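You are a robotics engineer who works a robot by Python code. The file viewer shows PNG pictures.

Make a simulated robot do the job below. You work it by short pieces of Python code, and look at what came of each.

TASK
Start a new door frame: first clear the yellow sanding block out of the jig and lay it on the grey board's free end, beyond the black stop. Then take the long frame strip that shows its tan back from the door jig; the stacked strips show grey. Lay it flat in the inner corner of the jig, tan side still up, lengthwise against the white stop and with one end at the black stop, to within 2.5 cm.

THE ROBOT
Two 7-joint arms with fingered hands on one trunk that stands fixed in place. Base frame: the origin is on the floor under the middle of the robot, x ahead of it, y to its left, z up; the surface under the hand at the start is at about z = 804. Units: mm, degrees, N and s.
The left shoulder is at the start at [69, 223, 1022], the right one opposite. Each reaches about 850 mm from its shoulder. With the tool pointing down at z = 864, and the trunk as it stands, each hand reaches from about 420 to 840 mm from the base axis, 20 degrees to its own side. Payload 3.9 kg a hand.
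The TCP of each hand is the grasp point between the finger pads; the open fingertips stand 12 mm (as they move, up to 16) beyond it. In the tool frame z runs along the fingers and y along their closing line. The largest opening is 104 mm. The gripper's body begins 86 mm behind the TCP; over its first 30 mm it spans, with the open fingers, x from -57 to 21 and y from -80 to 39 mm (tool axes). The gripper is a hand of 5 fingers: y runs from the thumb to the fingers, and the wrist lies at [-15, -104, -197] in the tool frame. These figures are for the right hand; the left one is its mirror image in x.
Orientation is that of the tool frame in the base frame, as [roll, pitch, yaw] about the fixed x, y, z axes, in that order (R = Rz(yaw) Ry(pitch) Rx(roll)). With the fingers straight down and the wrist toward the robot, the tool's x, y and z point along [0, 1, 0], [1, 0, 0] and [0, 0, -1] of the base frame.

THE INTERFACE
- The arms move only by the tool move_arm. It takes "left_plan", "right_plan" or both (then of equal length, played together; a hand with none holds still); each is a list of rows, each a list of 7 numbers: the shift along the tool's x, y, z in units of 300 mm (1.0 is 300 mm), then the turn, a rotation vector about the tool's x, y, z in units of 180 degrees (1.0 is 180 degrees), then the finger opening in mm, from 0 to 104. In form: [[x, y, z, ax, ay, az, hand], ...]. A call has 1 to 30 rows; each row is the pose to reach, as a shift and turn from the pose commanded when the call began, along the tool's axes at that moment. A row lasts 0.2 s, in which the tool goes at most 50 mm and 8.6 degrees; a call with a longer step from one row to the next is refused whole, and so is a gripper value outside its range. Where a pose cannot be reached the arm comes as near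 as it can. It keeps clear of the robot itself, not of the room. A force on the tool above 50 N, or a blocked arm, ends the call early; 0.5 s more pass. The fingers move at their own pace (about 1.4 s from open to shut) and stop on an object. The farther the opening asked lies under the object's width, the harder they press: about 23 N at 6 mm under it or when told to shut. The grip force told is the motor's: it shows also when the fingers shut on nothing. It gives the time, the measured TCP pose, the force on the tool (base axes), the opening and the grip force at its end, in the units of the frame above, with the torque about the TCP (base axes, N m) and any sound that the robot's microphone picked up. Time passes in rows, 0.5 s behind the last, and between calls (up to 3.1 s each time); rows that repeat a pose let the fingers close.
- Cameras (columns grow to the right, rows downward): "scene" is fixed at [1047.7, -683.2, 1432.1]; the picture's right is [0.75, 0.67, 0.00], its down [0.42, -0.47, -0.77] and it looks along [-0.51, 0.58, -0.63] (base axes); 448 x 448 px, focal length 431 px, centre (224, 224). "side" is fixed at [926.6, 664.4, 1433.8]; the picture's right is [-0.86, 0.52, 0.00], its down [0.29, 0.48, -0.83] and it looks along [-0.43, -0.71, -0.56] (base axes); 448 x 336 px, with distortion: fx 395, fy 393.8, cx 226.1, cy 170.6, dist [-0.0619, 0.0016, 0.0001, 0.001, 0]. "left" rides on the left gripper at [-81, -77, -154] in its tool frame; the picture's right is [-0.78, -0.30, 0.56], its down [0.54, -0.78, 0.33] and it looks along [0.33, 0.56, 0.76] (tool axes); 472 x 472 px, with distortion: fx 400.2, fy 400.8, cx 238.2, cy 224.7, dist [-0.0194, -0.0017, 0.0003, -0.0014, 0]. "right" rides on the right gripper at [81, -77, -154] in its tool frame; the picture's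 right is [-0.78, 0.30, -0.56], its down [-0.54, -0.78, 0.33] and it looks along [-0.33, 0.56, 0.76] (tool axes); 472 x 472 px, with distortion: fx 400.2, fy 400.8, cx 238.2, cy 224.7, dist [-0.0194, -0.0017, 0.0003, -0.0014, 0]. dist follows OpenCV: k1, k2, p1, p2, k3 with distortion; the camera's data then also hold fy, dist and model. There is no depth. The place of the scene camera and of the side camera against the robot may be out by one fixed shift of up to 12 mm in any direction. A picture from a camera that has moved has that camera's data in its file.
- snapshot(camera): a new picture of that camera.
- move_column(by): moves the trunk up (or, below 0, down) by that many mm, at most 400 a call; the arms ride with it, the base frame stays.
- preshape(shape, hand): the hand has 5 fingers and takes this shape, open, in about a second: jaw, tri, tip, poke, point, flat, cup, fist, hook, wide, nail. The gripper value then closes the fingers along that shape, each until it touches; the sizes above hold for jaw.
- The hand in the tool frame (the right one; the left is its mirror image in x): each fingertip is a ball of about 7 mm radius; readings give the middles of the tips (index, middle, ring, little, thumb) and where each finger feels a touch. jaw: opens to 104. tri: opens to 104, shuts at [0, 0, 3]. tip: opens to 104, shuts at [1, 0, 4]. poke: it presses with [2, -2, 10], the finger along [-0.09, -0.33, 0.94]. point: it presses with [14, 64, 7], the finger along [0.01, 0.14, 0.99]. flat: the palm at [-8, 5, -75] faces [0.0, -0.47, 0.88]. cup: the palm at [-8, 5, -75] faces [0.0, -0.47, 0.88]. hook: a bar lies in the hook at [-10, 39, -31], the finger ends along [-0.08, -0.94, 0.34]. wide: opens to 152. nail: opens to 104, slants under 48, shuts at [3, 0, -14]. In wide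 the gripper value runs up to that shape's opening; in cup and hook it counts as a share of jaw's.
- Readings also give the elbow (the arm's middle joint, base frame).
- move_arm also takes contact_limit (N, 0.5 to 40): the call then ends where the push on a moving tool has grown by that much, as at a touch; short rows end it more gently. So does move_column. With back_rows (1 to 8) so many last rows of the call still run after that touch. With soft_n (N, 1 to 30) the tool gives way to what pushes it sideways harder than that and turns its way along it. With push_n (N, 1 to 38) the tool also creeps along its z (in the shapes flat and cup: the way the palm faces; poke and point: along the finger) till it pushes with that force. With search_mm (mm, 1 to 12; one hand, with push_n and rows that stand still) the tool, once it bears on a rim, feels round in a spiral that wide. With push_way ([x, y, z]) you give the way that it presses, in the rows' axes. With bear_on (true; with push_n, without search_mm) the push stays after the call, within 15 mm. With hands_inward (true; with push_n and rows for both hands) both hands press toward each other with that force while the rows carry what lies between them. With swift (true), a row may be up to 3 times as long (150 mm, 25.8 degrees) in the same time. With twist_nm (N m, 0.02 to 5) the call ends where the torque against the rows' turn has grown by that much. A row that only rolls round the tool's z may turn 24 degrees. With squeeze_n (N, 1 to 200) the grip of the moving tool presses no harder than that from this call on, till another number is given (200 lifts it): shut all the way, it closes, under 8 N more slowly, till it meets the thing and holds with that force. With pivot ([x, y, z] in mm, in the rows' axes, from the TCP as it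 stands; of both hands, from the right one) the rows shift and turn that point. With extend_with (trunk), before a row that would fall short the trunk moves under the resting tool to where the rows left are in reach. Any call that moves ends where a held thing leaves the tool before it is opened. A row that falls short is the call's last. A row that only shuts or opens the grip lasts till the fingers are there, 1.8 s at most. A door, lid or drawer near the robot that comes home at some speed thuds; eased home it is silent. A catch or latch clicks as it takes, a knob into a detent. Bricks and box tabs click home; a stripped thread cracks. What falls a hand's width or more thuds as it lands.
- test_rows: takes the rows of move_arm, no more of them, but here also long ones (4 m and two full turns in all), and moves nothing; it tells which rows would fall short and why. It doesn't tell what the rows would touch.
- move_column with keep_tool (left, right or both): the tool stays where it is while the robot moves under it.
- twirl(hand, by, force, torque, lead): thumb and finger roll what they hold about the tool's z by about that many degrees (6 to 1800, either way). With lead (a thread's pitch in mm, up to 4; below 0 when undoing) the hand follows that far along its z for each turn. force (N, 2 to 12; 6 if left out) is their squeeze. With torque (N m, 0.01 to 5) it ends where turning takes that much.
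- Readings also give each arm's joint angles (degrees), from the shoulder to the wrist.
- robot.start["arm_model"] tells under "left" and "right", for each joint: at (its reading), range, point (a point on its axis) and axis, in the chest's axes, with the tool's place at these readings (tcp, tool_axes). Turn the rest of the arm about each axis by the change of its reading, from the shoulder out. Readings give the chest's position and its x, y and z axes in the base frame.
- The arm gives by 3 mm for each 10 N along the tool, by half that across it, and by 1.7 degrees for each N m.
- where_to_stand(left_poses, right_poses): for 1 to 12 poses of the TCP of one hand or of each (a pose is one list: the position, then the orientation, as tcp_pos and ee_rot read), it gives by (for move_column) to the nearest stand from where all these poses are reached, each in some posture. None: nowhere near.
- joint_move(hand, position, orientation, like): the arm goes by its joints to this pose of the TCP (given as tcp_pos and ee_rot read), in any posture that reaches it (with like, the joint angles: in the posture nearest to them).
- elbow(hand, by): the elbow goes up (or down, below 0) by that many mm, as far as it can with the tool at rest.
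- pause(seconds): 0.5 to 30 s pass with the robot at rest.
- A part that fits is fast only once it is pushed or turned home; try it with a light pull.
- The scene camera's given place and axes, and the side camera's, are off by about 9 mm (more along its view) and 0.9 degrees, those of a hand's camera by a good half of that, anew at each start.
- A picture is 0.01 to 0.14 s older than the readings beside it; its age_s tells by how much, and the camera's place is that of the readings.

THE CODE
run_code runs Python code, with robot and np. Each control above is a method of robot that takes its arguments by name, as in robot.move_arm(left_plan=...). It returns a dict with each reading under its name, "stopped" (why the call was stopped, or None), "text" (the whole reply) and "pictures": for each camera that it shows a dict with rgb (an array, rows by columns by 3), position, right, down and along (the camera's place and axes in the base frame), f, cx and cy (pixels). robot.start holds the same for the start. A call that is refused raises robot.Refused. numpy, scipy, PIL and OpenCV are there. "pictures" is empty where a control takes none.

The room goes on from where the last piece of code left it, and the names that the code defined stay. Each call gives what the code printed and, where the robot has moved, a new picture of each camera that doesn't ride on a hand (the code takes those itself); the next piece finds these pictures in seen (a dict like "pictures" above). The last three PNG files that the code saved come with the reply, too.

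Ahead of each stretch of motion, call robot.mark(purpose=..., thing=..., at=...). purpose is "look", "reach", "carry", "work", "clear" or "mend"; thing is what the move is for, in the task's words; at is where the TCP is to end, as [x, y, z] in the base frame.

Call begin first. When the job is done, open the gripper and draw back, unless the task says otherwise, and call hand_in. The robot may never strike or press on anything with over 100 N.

Request:
begin()

```text
The code runs in /workdir/runs/start0.
t: 0.0
left_tcp_pos: [488.6, 188.6, 1072.9]
left_ee_rot: [-179.9, 0.0, 90.0]
left_ft_force: [-0.2, 0.2, -0.7]
left_wrist_torque: [-0.04, -0.02, -0.01]
left_opening: 103.7
left_grip_force: 0.2
left_shape: jaw
left_fingertips: [[-6.7, 57.6, 2.8], [10.8, 59.9, 4.3], [28.3, 59.9, 0.5], [42.4, 56.6, -18.5], [-0.6, -58.6, 2.4]]
left_joint angles: [109.9, 40.7, -49.6, 108.4, 74.2, -115.2, 56.5]
left_elbow: [324.5, 424.3, 1070.1]
right_tcp_pos: [471.1, -201.9, 1076.6]
right_ee_rot: [-180.0, -0.2, 90.0]
right_ft_force: [-0.6, -0.5, 0.5]
right_wrist_torque: [0.0, -0.02, 0.0]
right_opening: 103.6
right_grip_force: 0.0
right_shape: jaw
right_fingertips: [[6.0, 58.3, 3.5], [-11.4, 58.5, 4.4], [-28.4, 58.6, 0.8], [-42.5, 56.5, -19.1], [0.5, -60.0, 1.6]]
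right_joint angles: [112.1, 43.7, -50.5, 110.9, -101.9, 115.0, -122.1]
right_elbow: [312.2, -437.9, 1076.0]
trunk travel left (down, up): [-150.0, 241.0]
chest position: [30.2, -0.4, 1030.9]
chest axes: [[0.9785, 0.0006, -0.2063], [-0.0004, 1.0, 0.0011], [0.2063, -0.001, 0.9785]]
at 0 s; pictures: scene, side
```

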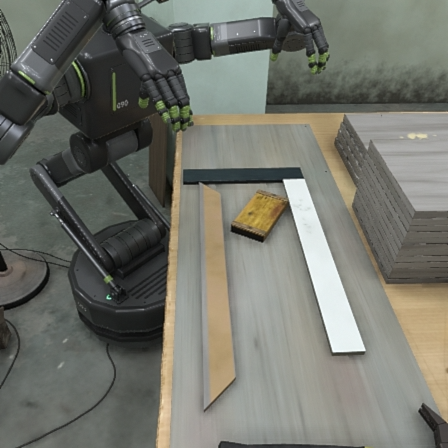

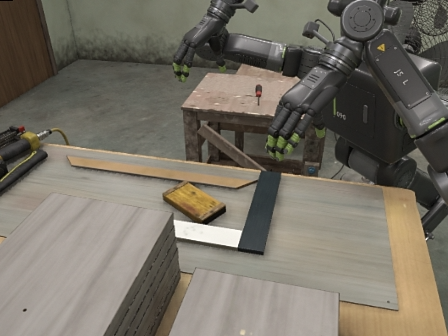

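```python
import numpy as np, cv2
from PIL import Image
print(robot.start.keys())
P=robot.start['pictures']
for k,v in P.items():
    print(k,{a:b for a,b in v.items() if a!='rgb'})
def save(pic,name,scale=3,crop=None):
    im=Image.fromarray(np.asarray(pic['rgb']).astype(np.uint8))
    if crop: im=im.crop(crop)
    im=im.resize((int(im.width*scale),int(im.height*scale)),Image.BICUBIC); im.save(name)
save(P['scene'],'scene0.png');save(P['side'],'side0.png')
L0=robot.snapshot(camera='left');R0=robot.snapshot(camera='right')
print(L0.keys())
L0=L0['pictures']['left'];R0=R0['pictures']['right']
for v in (L0,R0):print({a:b for a,b in v.items() if a!='rgb'})
Image.fromarray(np.hstack([L0['rgb'],R0['rgb']])).resize((1888,944),Image.BICUBIC).save('hands0.png')
print(robot.start['arm_model'])
```

```text
dict_keys(['stopped', 'text', 't', 'left_tcp_pos', 'left_ee_rot', 'left_ft_force', 'left_wrist_torque', 'left_opening', 'left_grip_force', 'left_shape', 'left_fingertips', 'left_joint angles', 'left_elbow', 'right_tcp_pos', 'right_ee_rot', 'right_ft_force', 'right_wrist_torque', 'right_opening', 'right_grip_force', 'right_shape', 'right_fingertips', 'right_joint angles', 'right_elbow', 'trunk travel left (down, up)', 'chest position', 'chest axes', 'pictures', 'arm_model'])
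scene {'position': array([1047.7, -683.2, 1432.1]), 'right': array([0.7469, 0.665 , 0.    ]), 'down': array([ 0.4208, -0.4726, -0.7743]), 'along': array([-0.5149,  0.5783, -0.6328]), 'f': 431.1, 'cx': 224.0, 'cy': 224.0, 'age_s': 0.084}
right {'position': array([ 393.7, -120.4, 1231.8]), 'right': array([ 0.2977, -0.7757,  0.5565]), 'down': array([-0.7756, -0.5364, -0.3328]), 'along': array([ 0.5567, -0.3326, -0.7612]), 'f': 400.2, 'cx': 238.2, 'cy': 224.7, 'fy': 400.8, 'dist': array([-0.0194, -0.0017,  0.0003, -0.0014,  0.    ]), 'model': 'radial', 'age_s': 0.034}
left {'position': array([ 411.3,  108.6, 1227.4]), 'right': array([-0.2956, -0.7763, -0.5568]), 'down': array([-0.7779,  0.534 , -0.3316]), 'along': array([ 0.5546,  0.3351, -0.7617]), 'f': 400.2, 'cx': 238.2, 'cy': 224.7, 'fy': 400.8, 'dist': array([-0.0194, -0.0017,  0.0003, -0.0014,  0.    ]), 'model': 'radial', 'age_s': 0.029}
side {'position': array([ 926.6,  664.4, 1433.8]), 'right': array([-0.857 ,  0.5153,  0.    ]), 'down': array([ 0.2894,  0.4812, -0.8274]), 'along': array([-0.4264, -0.7091, -0.5616]), 'f': 395.0, 'cx': 226.1, 'cy': 170.6, 'fy': 393.8, 'dist': array([-0.0619,  0.0016,  0.0001,  0.001 ,  0.    ]), 'model': 'radial', 'age_s': 0.091}
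dict_keys(['stopped', 'text', 'taken', 'pictures'])
{'position': array([ 411.3,  108.6, 1227.4]), 'right': array([-0.2956, -0.7763, -0.5568]), 'down': array([-0.7779,  0.534 , -0.3316]), 'along': array([ 0.5546,  0.3351, -0.7617]), 'f': 400.2, 'cx': 238.2, 'cy': 224.7, 'fy': 400.8, 'dist': array([-0.0194, -0.0017,  0.0003, -0.0014,  0.    ]), 'model': 'radial', 'age_s': 0.029}
{'position': array([ 393.7, -120.4, 1231.8]), 'right': array([ 0.2977, -0.7757,  0.5565]), 'down': array([-0.7756, -0.5364, -0.3328]), 'along': array([ 0.5567, -0.3326, -0.7612]), 'f': 400.2, 'cx': 238.2, 'cy': 224.7, 'fy': 400.8, 'dist': array([-0.0194, -0.0017,  0.0003, -0.0014,  0.    ]), 'model': 'radial', 'age_s': 0.034}
{'left': {'at': [109.85, 40.69, -49.63, 108.39, 74.23, -115.17, 56.46], 'range': [[-66.0, 170.0], [-23.0, 147.0], [-147.0, 147.0], [2.0, 144.0], [-164.0, 164.0], [-115.0, 115.0], [-172.0, 172.0]], 'point': [[39.4, 154.7, 0.2], [39.4, 224.2, 0.1], [109.5, 288.3, 25.4], [278.0, 426.3, 100.0], [294.0, 362.1, 173.4], [295.9, 207.3, 308.7], [337.3, 207.2, 272.5]], 'axis': [[-0.0002, -1.0, 0.0011], [-0.3401, 0.0011, 0.9404], [-0.7132, -0.6521, -0.2572], [0.6561, -0.4918, -0.5724], [-0.0092, 0.7532, -0.6577], [-0.5479, -0.554, -0.6268], [-0.7532, 0.0007, 0.6578]], 'slides': [False, False, False, False, False, False, False], 'tcp': [438.7, 192.0, 137.1], 'tool_axes': [[-0.0007, 1.0, -0.0019], [0.9786, 0.001, 0.2056], [0.2056, -0.0017, -0.9786]]}, 'right': {'at': [112.08, 43.68, -50.46, 110.93, -101.91, 115.01, -122.11], 'range': [[-66.0, 170.0], [-23.0, 147.0], [-147.0, 147.0], [2.0, 144.0], [-164.0, 164.0], [-115.0, 115.0], [-172.0, 172.0]], 'point': [[39.4, -152.4, 0.6], [39.3, -221.9, 0.6], [105.2, -289.8, 27.5], [263.9, -437.0, 105.9], [278.0, -371.5, 178.5], [277.5, -213.5, 310.2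], [319.0, -213.6, 274.0]], 'axis': [[-0.0002, -1.0, 0.0011], [0.3764, -0.0011, -0.9264], [0.6698, -0.6905, 0.273], [-0.6978, -0.4597, 0.5494], [-0.0022, 0.7683, 0.6401], [-0.5569, 0.5307, -0.6389], [0.7536, -0.0006, -0.6573]], 'slides': [False, False, False, False, False, False, False], 'tcp': [420.4, -198.7, 138.7], 'tool_axes': [[-0.0001, 1.0, -0.0011], [0.9785, 0.0004, 0.2063], [0.2063, -0.001, -0.9785]]}}
at 0 s; pictures: scene0.png, side0.png, hands0.png
```

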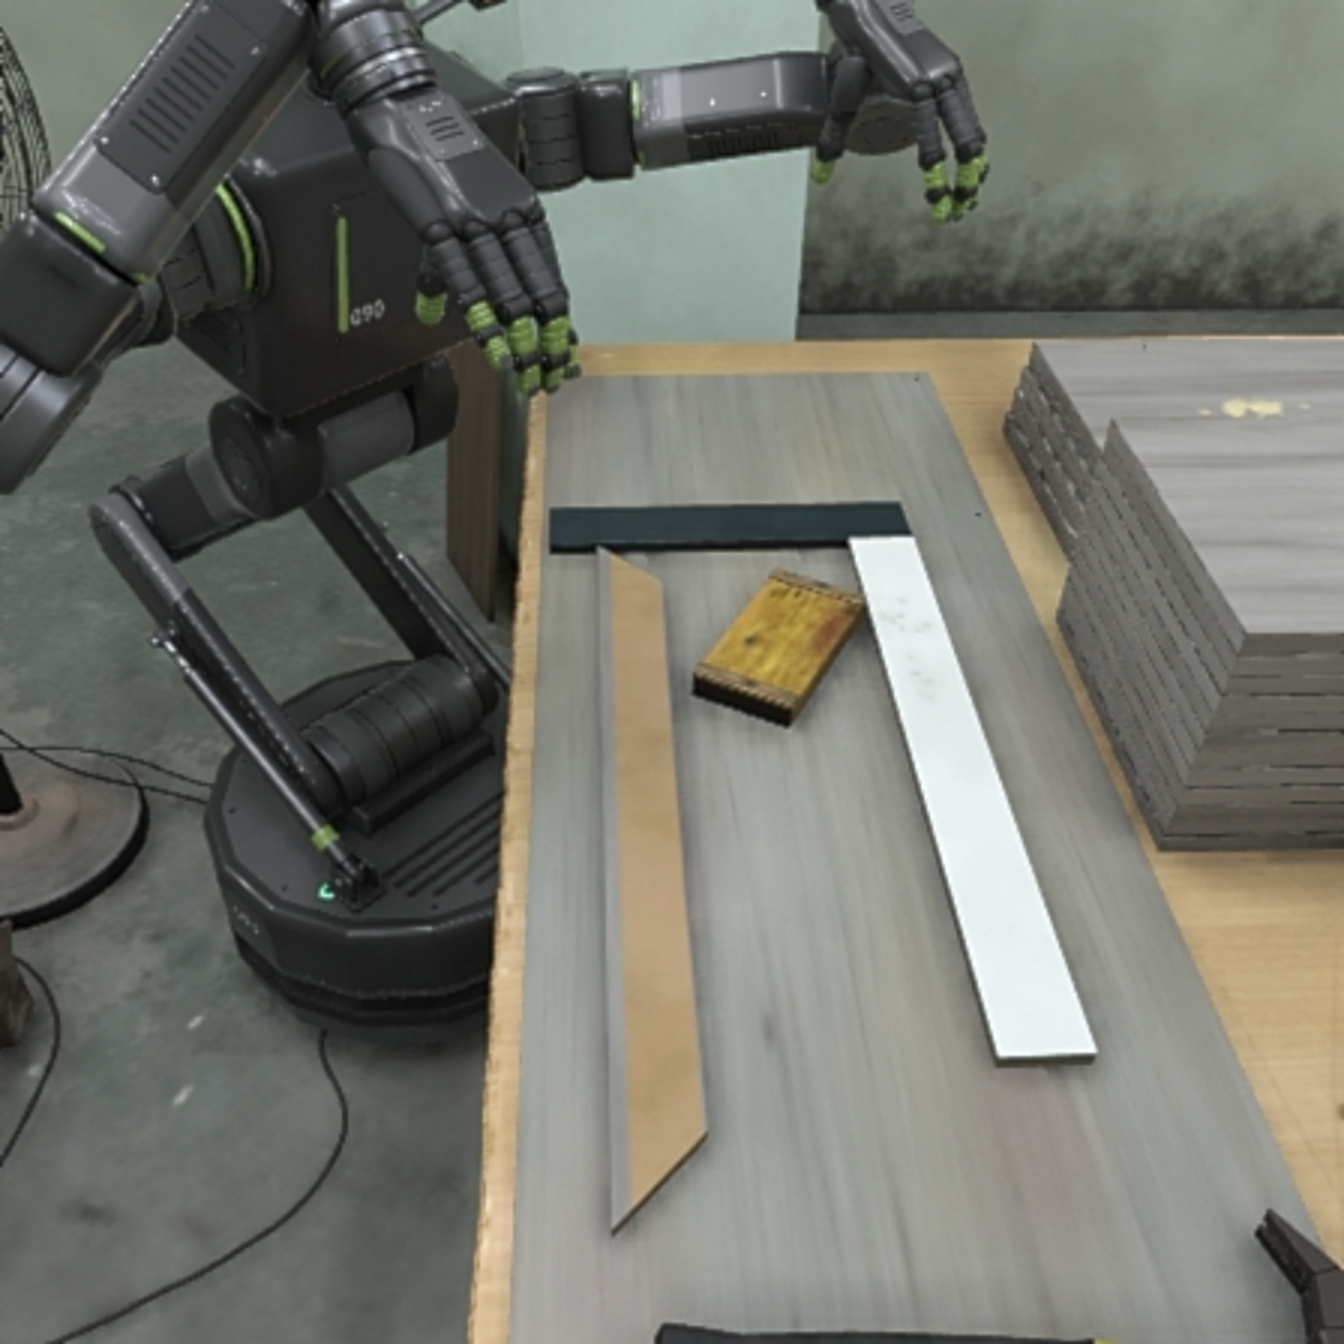

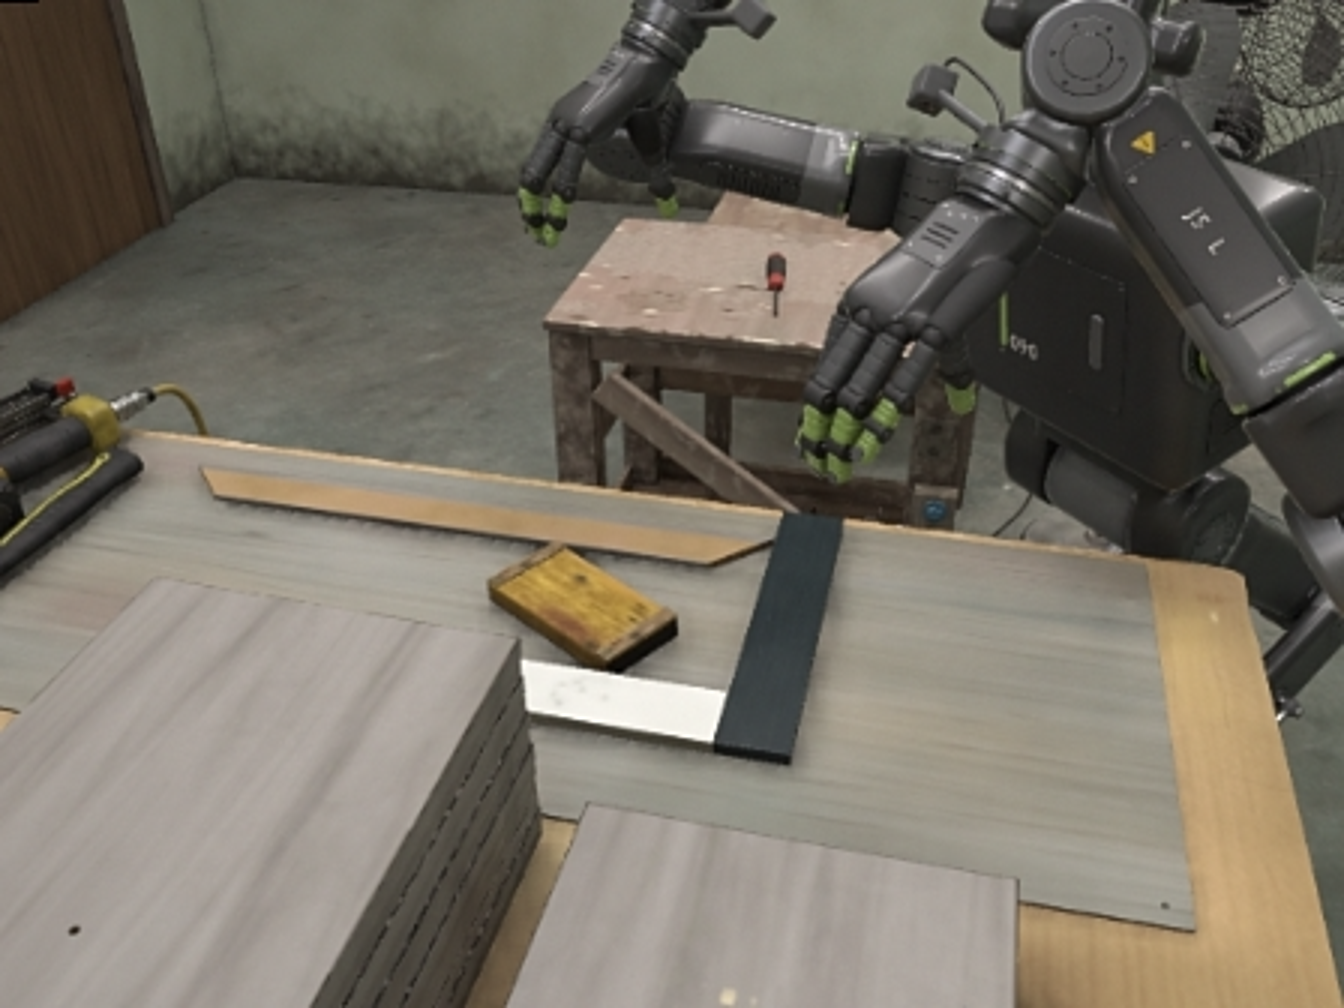

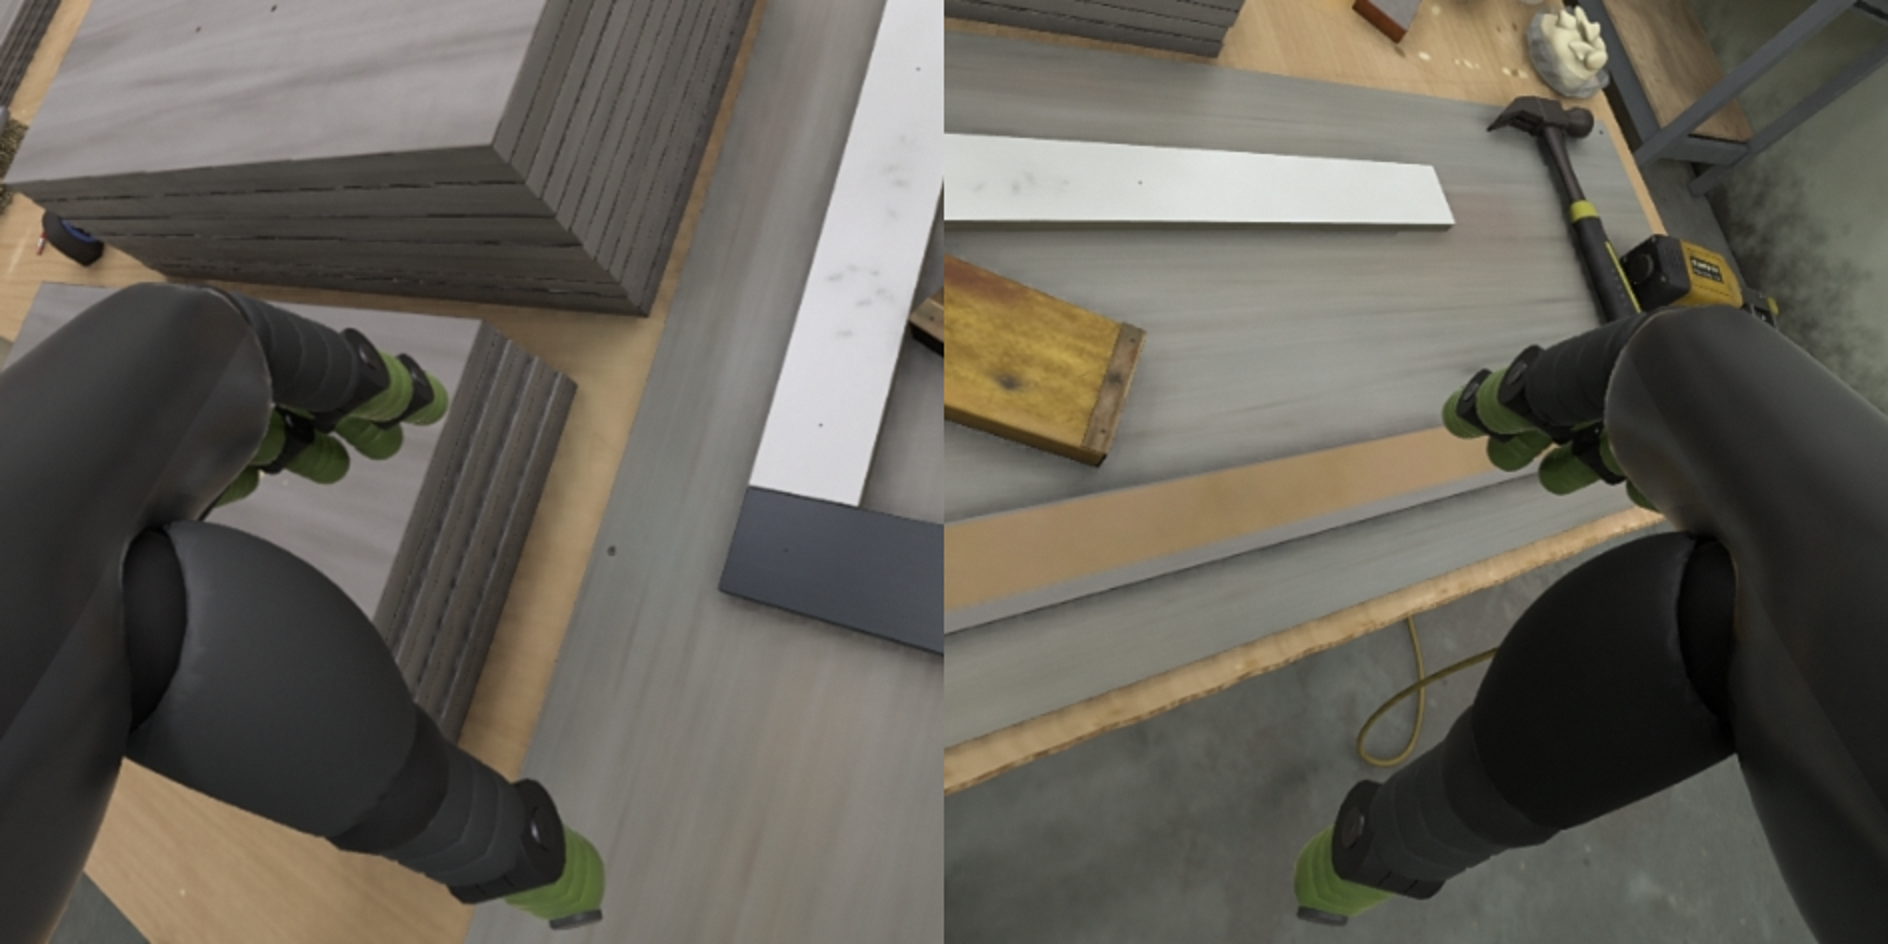

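```python
from PIL import ImageDraw
def Kd(p):
    K=np.array([[p['f'],0,p['cx']],[0,p.get('fy',p['f']),p['cy']],[0,0,1.]])
    return K,np.array(p.get('dist',np.zeros(5)),float)
def Rc(p): 
    R=np.array([p['right'],p['down'],p['along']],float)
    u,s,v=np.linalg.svd(R); return u@v
def ray(p,uv):
    K,d=Kd(p); n=cv2.undistortPoints(np.array([[uv]],float),K,d)[0,0]
    v=Rc(p).T@np.array([n[0],n[1],1]); return np.array(p['position'],float),v/np.linalg.norm(v)
def onz(p,uv,z):
    o,v=ray(p,uv); return o+v*(z-o[2])/v[2]
def proj(p,X):
    K,d=Kd(p); X=np.atleast_2d(np.array(X,float)); c=(X-p['position'])@Rc(p).T
    return cv2.projectPoints(c,np.zeros(3),np.zeros(3),K,d)[0][:,0]
def tri(obs):
    A=np.zeros((3,3));b=np.zeros(3)
    rs=[ray(p,uv) for p,uv in obs]
    for o,v in rs:
        M=np.eye(3)-np.outer(v,v);A+=M;b+=M@o
    X=np.linalg.solve(A,b)
    return X,[round(float(np.linalg.norm(np.cross(X-o,v))),1) for o,v in rs]
def zoom(pic,box,s,name,step=10,pts=None):
    im=Image.fromarray(np.asarray(pic['rgb']).astype(np.uint8)).crop(box)
    im=im.resize((im.width*s,im.height*s),Image.BICUBIC);d=ImageDraw.Draw(im)
    for u in range((box[0]//step+1)*step,box[2],step):
        x=(u-box[0]+.5)*s; d.line([x,0,x,8],fill='red'); d.text((x-8,10),str(u),fill='red')
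    for v in range((box[1]//step+1)*step,box[3],step):
        y=(v-box[1]+.5)*s; d.line([0,y,8,y],fill='red'); d.text((10,y-5),str(v),fill='red')
    if pts is not None:
        for u,v in pts:
            x=(u-box[0]+.5)*s;y=(v-box[1]+.5)*s; d.ellipse([x-3,y-3,x+3,y+3],outline='magenta')
    if name: im.save(name)
    return im
S0=P['scene'];D0=P['side']
zoom(S0,(175,155,315,255),10,'a.png')
zoom(D0,(150,160,290,260),10,'b.png')
zoom(R0,(0,90,280,340),5,'c.png')
```

```text
at 0 s; pictures: a.png, b.png, c.png
```

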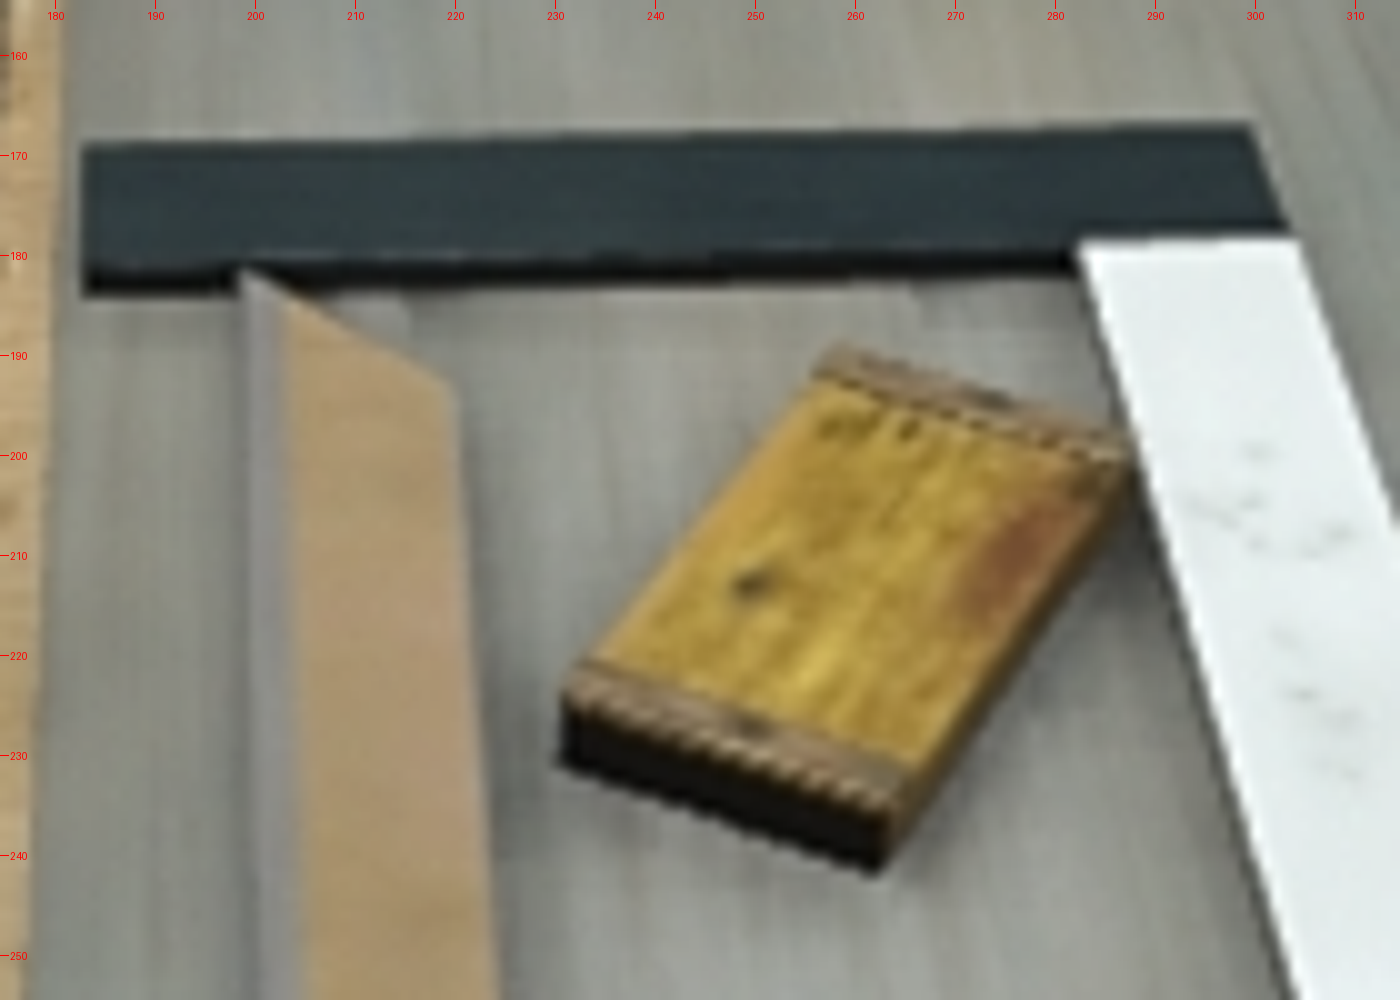

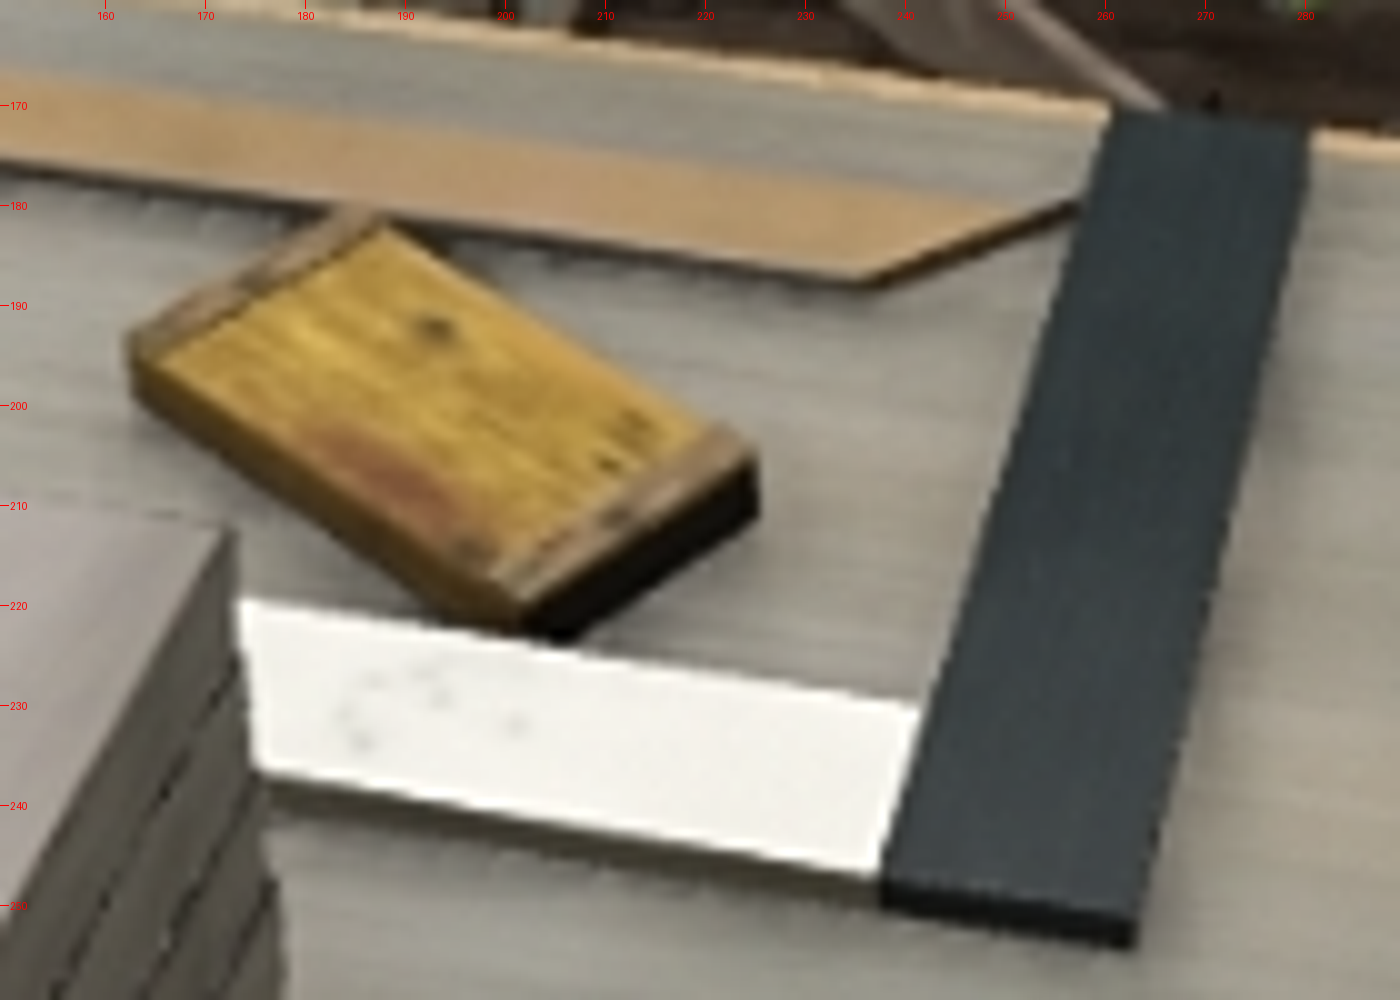

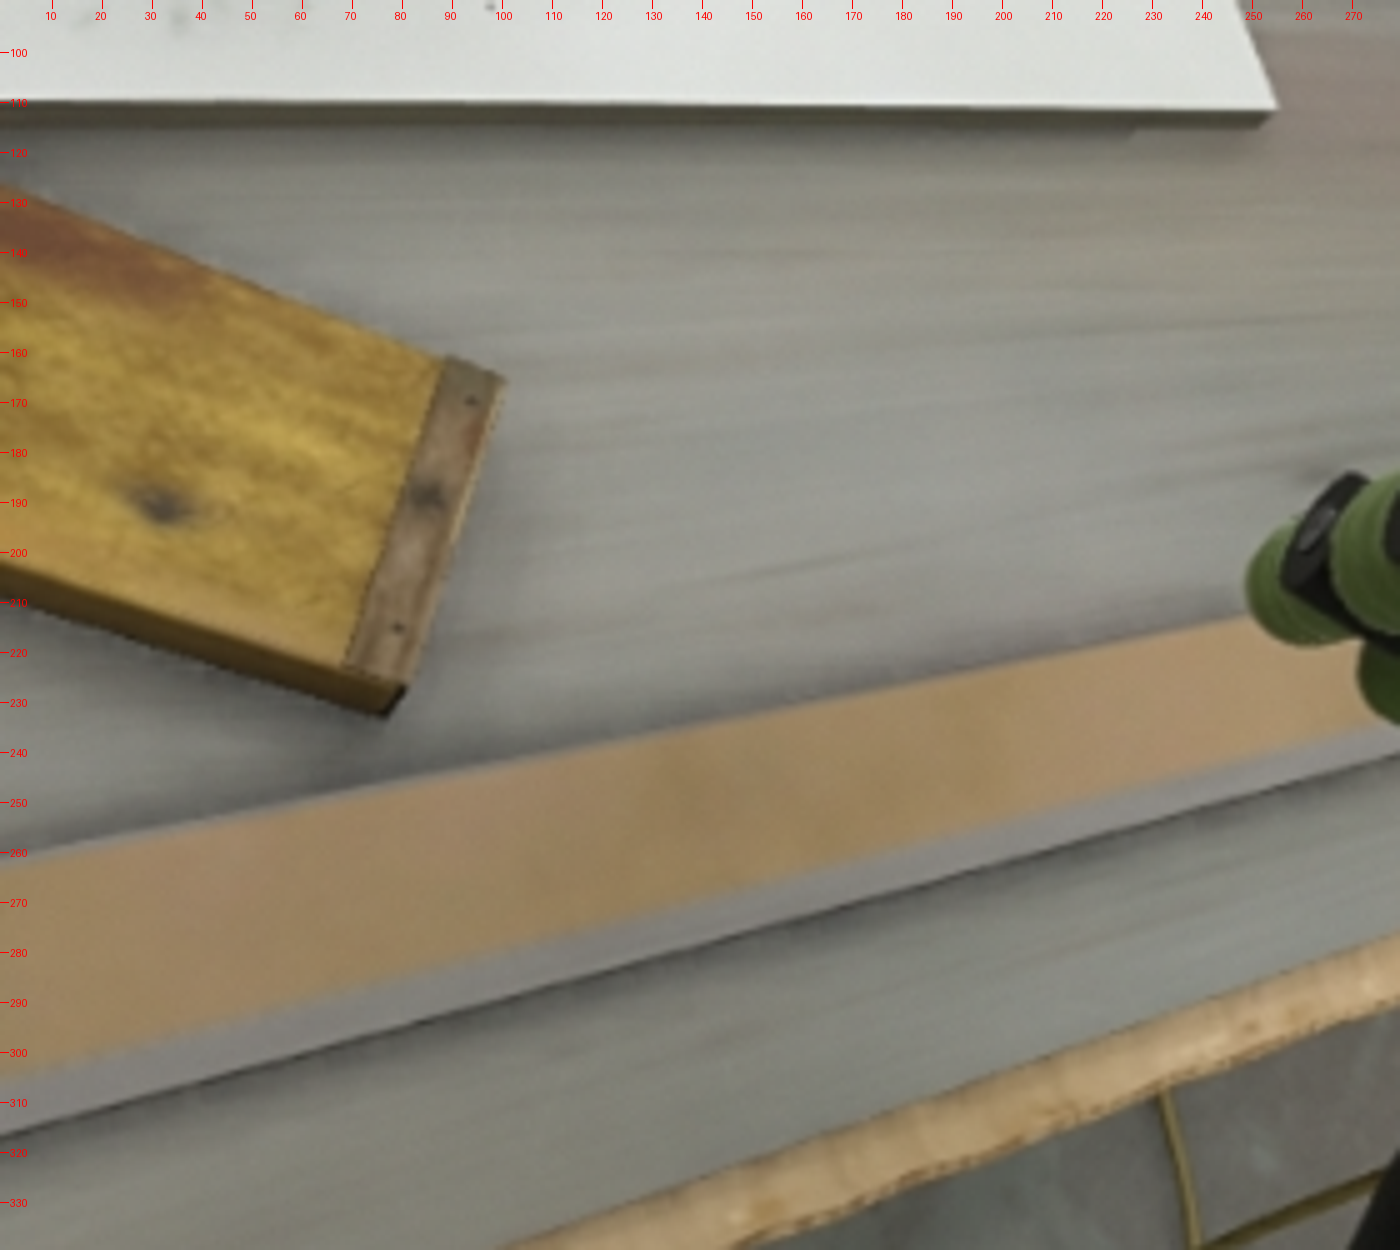

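```python
a=zoom(S0,(190,335,380,425),7,None)
b=zoom(D0,(55,140,130,180),9,None)
im=Image.new('RGB',(1330,1000));im.paste(a,(0,0));im.paste(b,(0,635));im.save('a.png')
zoom(L0,(290,130,472,340),6,'b.png')
a=zoom(R0,(0,50,350,130),4,None)
b=zoom(S0,(170,105,350,185),7,None)
c=zoom(D0,(260,170,420,320),4,None)
im=Image.new('RGB',(1400,1500));im.paste(a,(0,0));im.paste(b,(0,325));im.paste(c,(0,890));im.save('c.png')
```

```text
at 0 s; pictures: a.png, b.png, c.png
```

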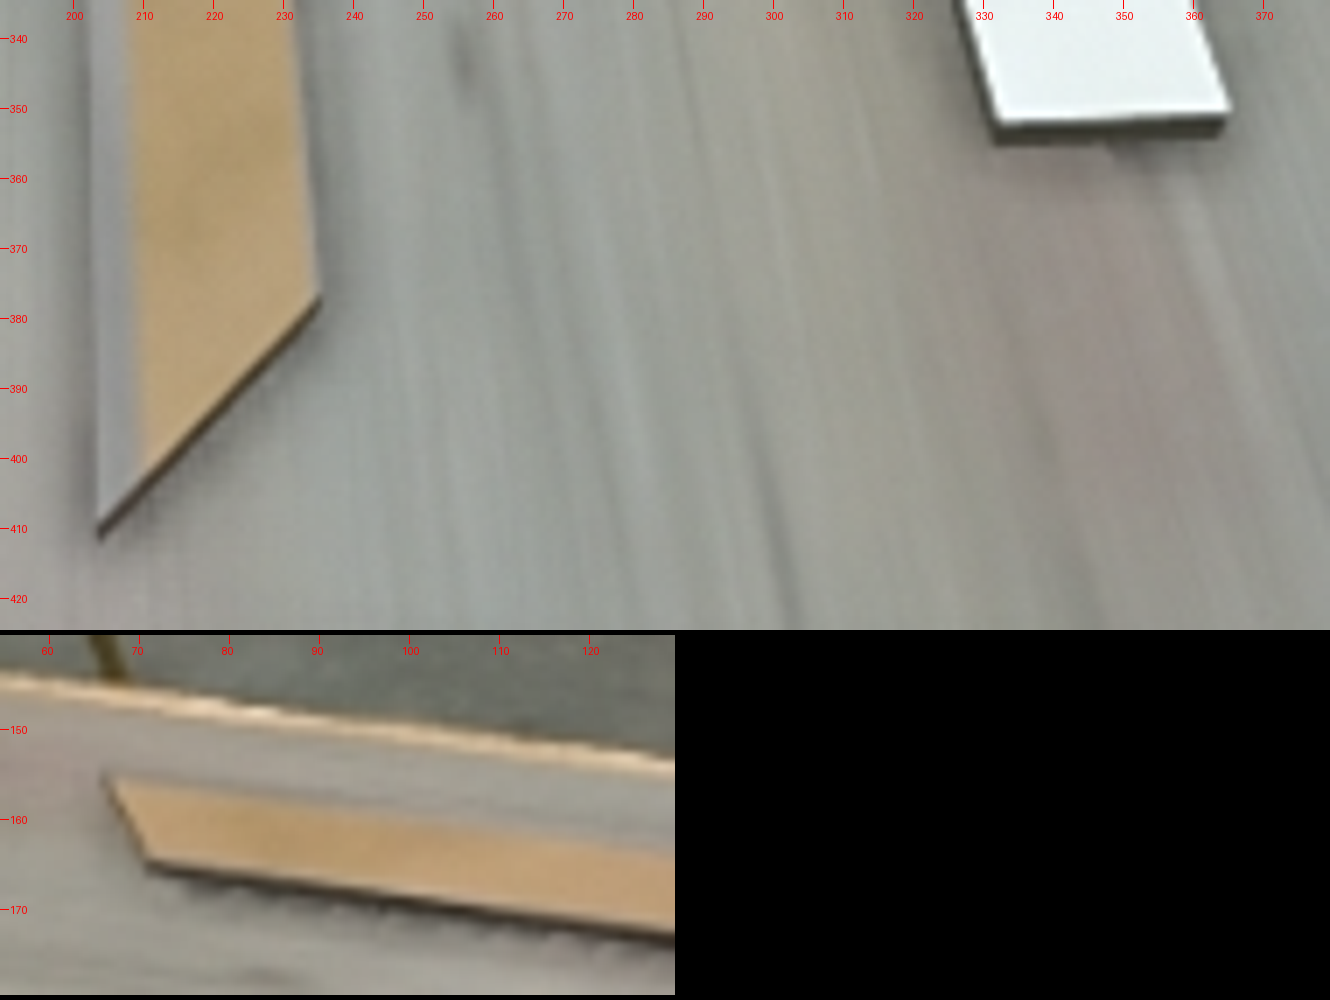

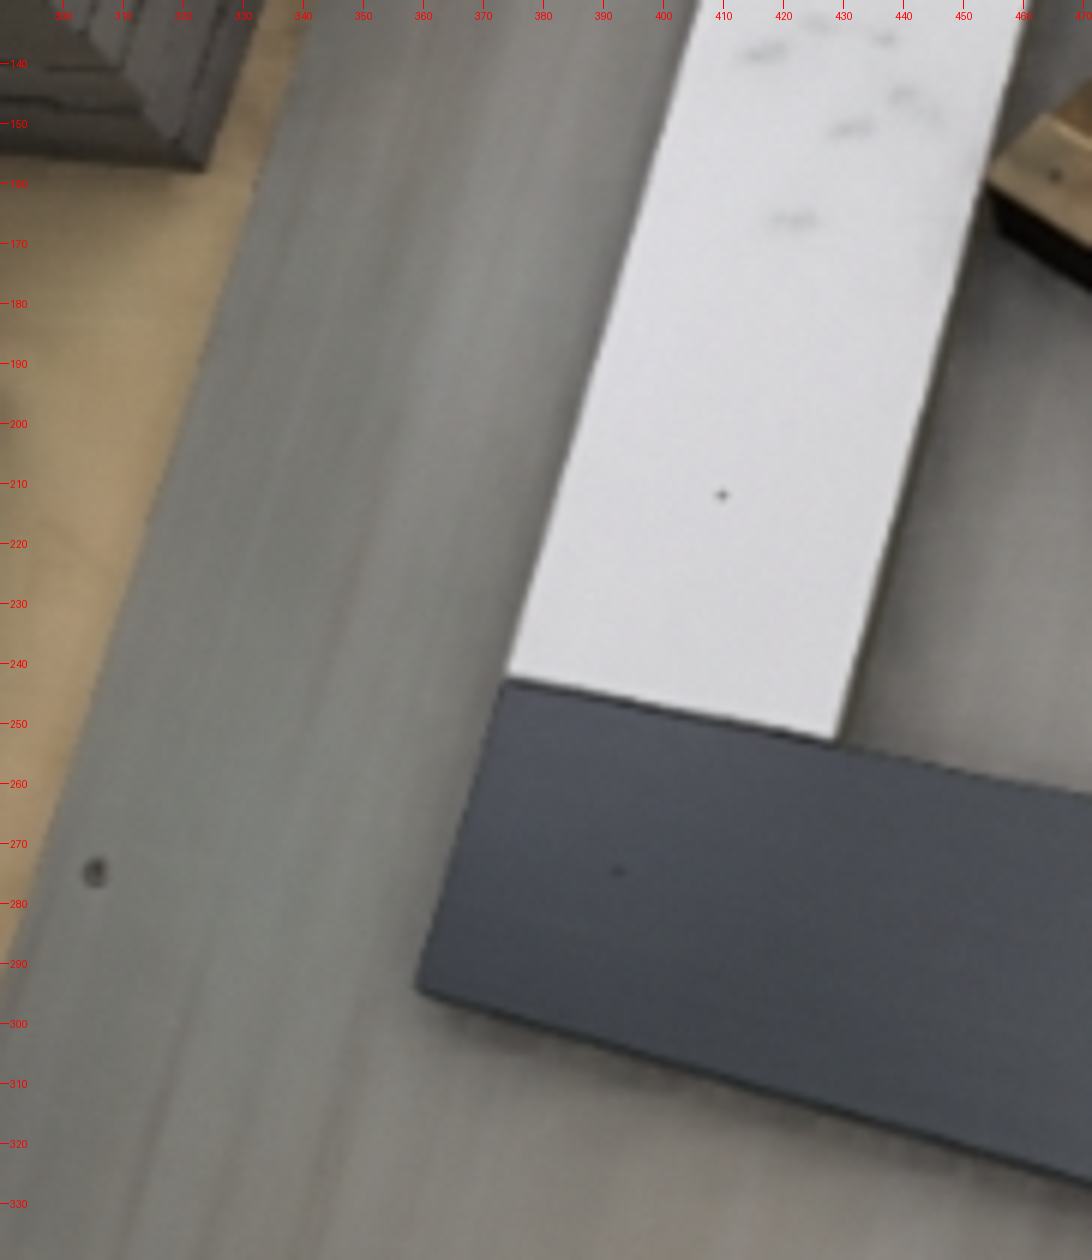

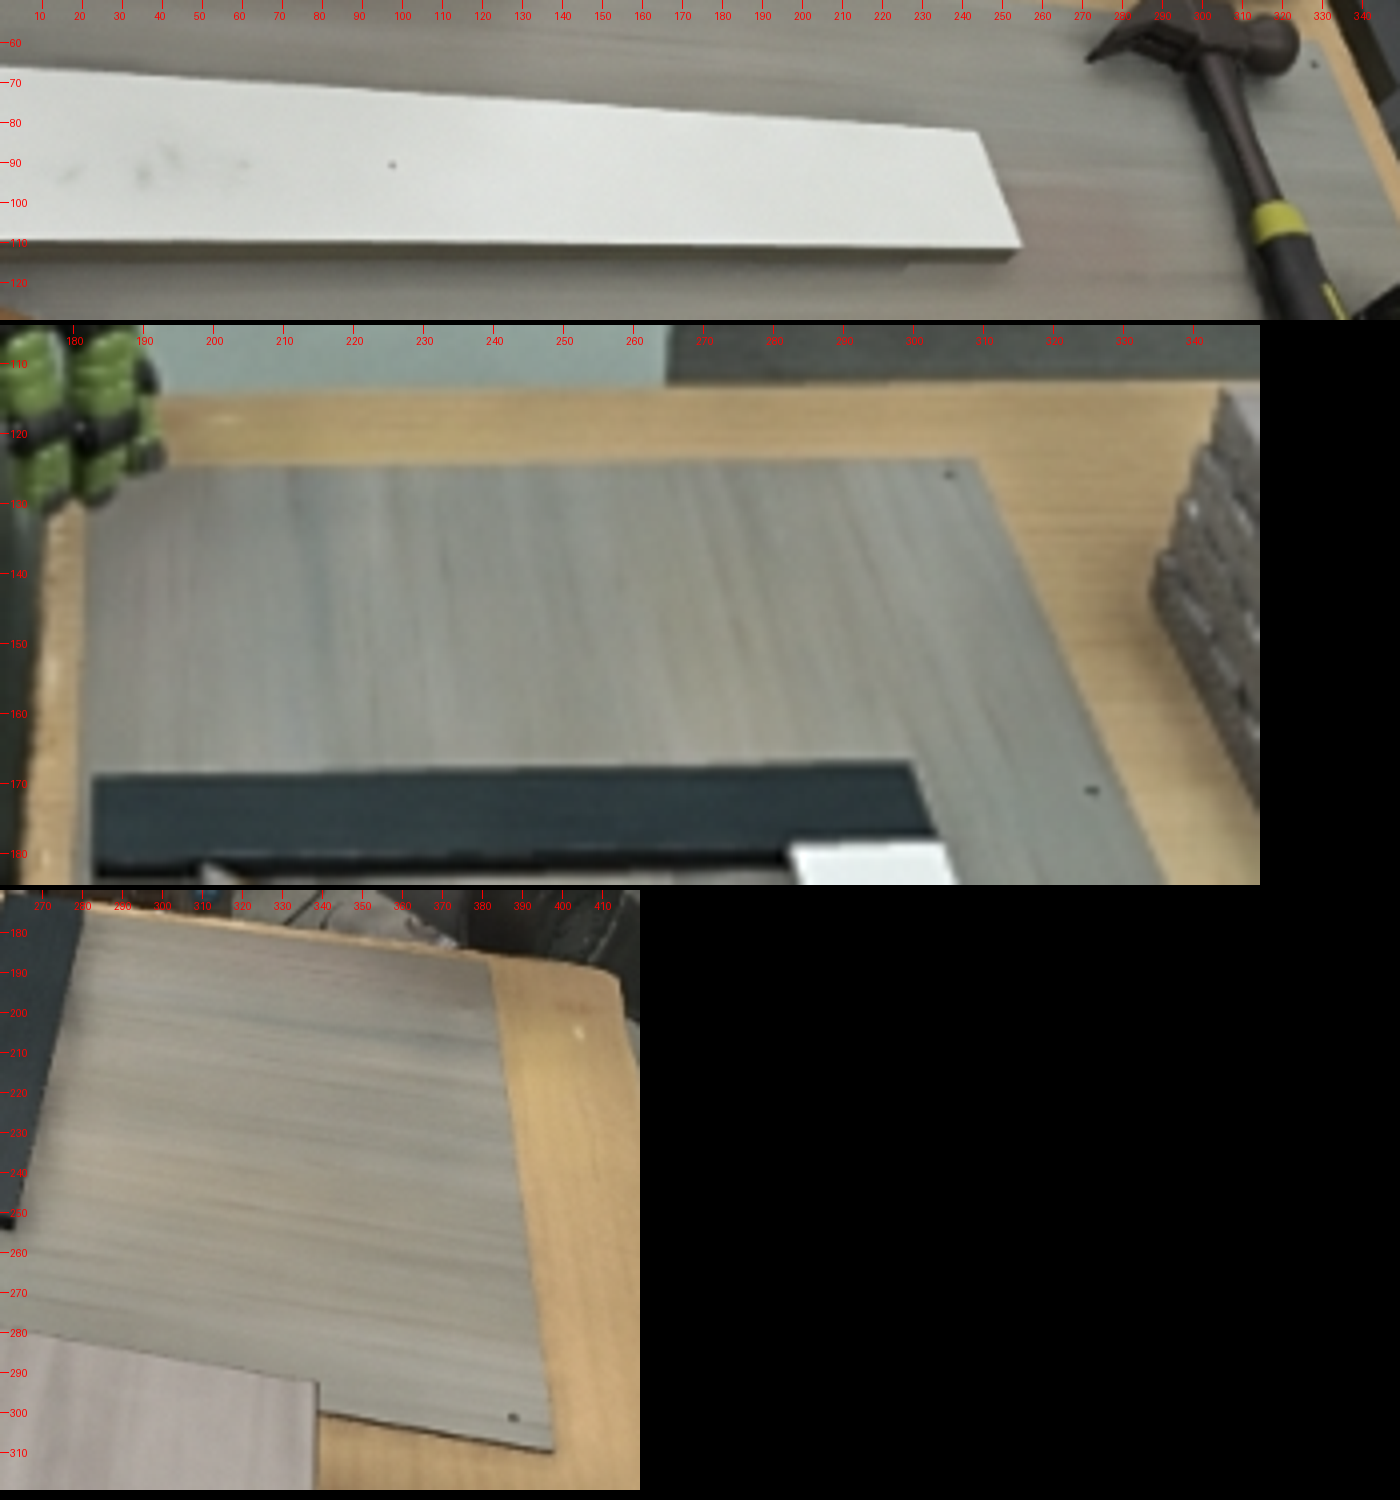

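```python
from scipy.optimize import least_squares
from scipy.spatial.transform import Rotation as Rot
cams={'S':S0,'D':D0,'L':L0,'R':R0}
obs={
'knot':dict(S=(249.3,212.8),D=(192.8,192.3),R=(32,190.5)),
'bA':dict(S=(230.5,224),D=(185,179.3),R=(81,226)),
'bB':dict(S=(263.5,235.8),D=(162,193.5),R=(101,165)),
'bC':dict(S=(288.3,200),D=(201,219),L=(454,158.5)),
'bD':dict(S=(257.8,188.5),D=(225,204.3)),
'wi':dict(S=(282.2,178.7),D=(241.5,230.3),L=(428.5,252.7)),
'wo':dict(S=(304,178.3),D=(237.3,247),L=(373.7,242.2)),
'ko':dict(S=(299.5,166.8),D=(263.3,251),L=(358.7,294)),
'kn_o':dict(S=(182.7,169),D=(280.5,172.3)),
'kn_i':dict(S=(182.7,181.3),D=(260.5,170.5)),
'wei':dict(S=(332.3,352),R=(255,111.3)),
'weo':dict(S=(365.3,350.3),R=(243.7,82.3)),
'n1':dict(S=(325.5,171),L=(305.3,274.8)),
'n2':dict(S=(305,125.8),D=(387.7,301.2)),
'bc':dict(S=(309,123.5),D=(397.5,309.5)),
's1':dict(S=(220.3,193.3),D=(236,187.3)),
's2':dict(S=(235.3,376.5),D=(71,164.3)),
'sm':dict(S=(300,199.5),D=(201,232),L=(421.5,166)),
}
for k,o in obs.items():
    X,e=tri([(cams[c],uv) for c,uv in o.items()]);print(k,X.round(1),e)
def adj(p,x):
    q=dict(p);R=Rot.from_rotvec(np.radians(x[3:6])).as_matrix()
    q['position']=p['position']+x[:3]
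    for k in('right','down','along'):q[k]=R@p[k]
    return q
names=list(obs);cn=list(cams)
X0=np.array([tri([(cams[c],uv) for c,uv in obs[k].items()])[0] for k in names])
def res(x):
    C={c:adj(cams[c],x[6*i:6*i+6]) for i,c in enumerate(cn)}
    X=dict(zip(names,x[24:].reshape(-1,3)));r=[]
    for k in names:
        for c,uv in obs[k].items(): r+=list((proj(C[c],X[k])[0]-uv)/0.5)
    for i,c in enumerate(cn):
        s=(8,.6) if c in'SD' else (3,.35)
        r+=list(x[6*i:6*i+3]/s[0])+list(x[6*i+3:6*i+6]/s[1])
    for grp in (['wi','wo','wei','weo','sm'],['ko','kn_o','kn_i'],['n1','n2','bc'],['s1','s2'],['bA','bB','bC','bD']):
        z=np.array([X[k][2] for k in grp]);r+=list((z-z.mean())/0.5)
    r.append((X['n1'][2]-804)/3)
    return np.array(r)
sol=least_squares(res,np.r_[np.zeros(24),X0.ravel()])
print(sol.cost, sol.x[:24].reshape(4,6).round(2))
X=dict(zip(names,sol.x[24:].reshape(-1,3)))
for k in X:print(k,X[k].round(1))
C={c:adj(cams[c],sol.x[6*i:6*i+6]) for i,c in enumerate(cn)}
```

```text
knot [580.7 -70.1 826.8] [8.0, 7.6, 4.9]
bA [ 574.4 -128.5  828.3] [6.3, 6.4, 4.0]
bB [ 650.8 -108.8  824.6] [6.8, 6.8, 5.3]
bC [615.9  38.  828. ] [5.1, 3.5, 2.4]
bD [537.4  20.6 830.2] [6.9, 6.9]
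wi [548.4 109.4 820.4] [7.1, 6.3, 1.7]
wo [586.7 149.5 820.1] [5.5, 4.8, 2.0]
ko [545.9 188.9 820. ] [5.0, 4.2, 1.8]
kn_o [327.6 -31.4 821.6] [7.6, 7.6]
kn_i [367.7 -69.9 819.5] [7.9, 7.9]
wei [ 902.8 -255.7  818.8] [2.5, 2.5]
weo [ 941.7 -217.5  818.9] [3.2, 3.2]
n1 [598.1 232.6 812.9] [1.9, 1.9]
n2 [413.2 416.4 810.6] [4.3, 4.3]
bc [412.8 439.4 810.3] [3.8, 3.8]
s1 [468.1 -40.2 816. ] [6.1, 6.1]
s2 [ 816.7 -389.2  809.4] [6.5, 6.5]
sm [631.7  66.6 820.2] [6.3, 5.2, 3.1]
15.440224972183076 [[ 0.88 -0.33 -5.04  0.15 -0.72  0.24]
 [ 2.05 -1.22  3.66 -0.15 -0.22 -0.35]
 [-0.94 -1.89 -0.47 -0.18  0.2  -0.21]
 [ 0.52  2.11  1.43  0.18 -0.23  0.27]]
knot [584.  -70.2 824.8]
bA [ 578.  -128.5  825. ]
bB [ 654.7 -109.4  824.5]
bC [617.3  34.2 824.5]
bD [539.7  16.3 825. ]
wi [549.3 105.3 815.3]
wo [588.  145.2 815.4]
ko [547.  185.4 814.6]
kn_o [328.9 -34.5 814.7]
kn_i [369.9 -73.2 814.5]
wei [ 911.1 -253.8  815.4]
weo [ 949.8 -214.8  815.5]
n1 [601.4 232.6 803.2]
n2 [414.  414.3 803.3]
bc [413.6 437.5 803.2]
s1 [470.8 -44.  811.7]
s2 [ 820.8 -393.2  811.8]
sm [634.   61.7 815.7]
at 0 s; pictures: none, as the robot has not moved
```

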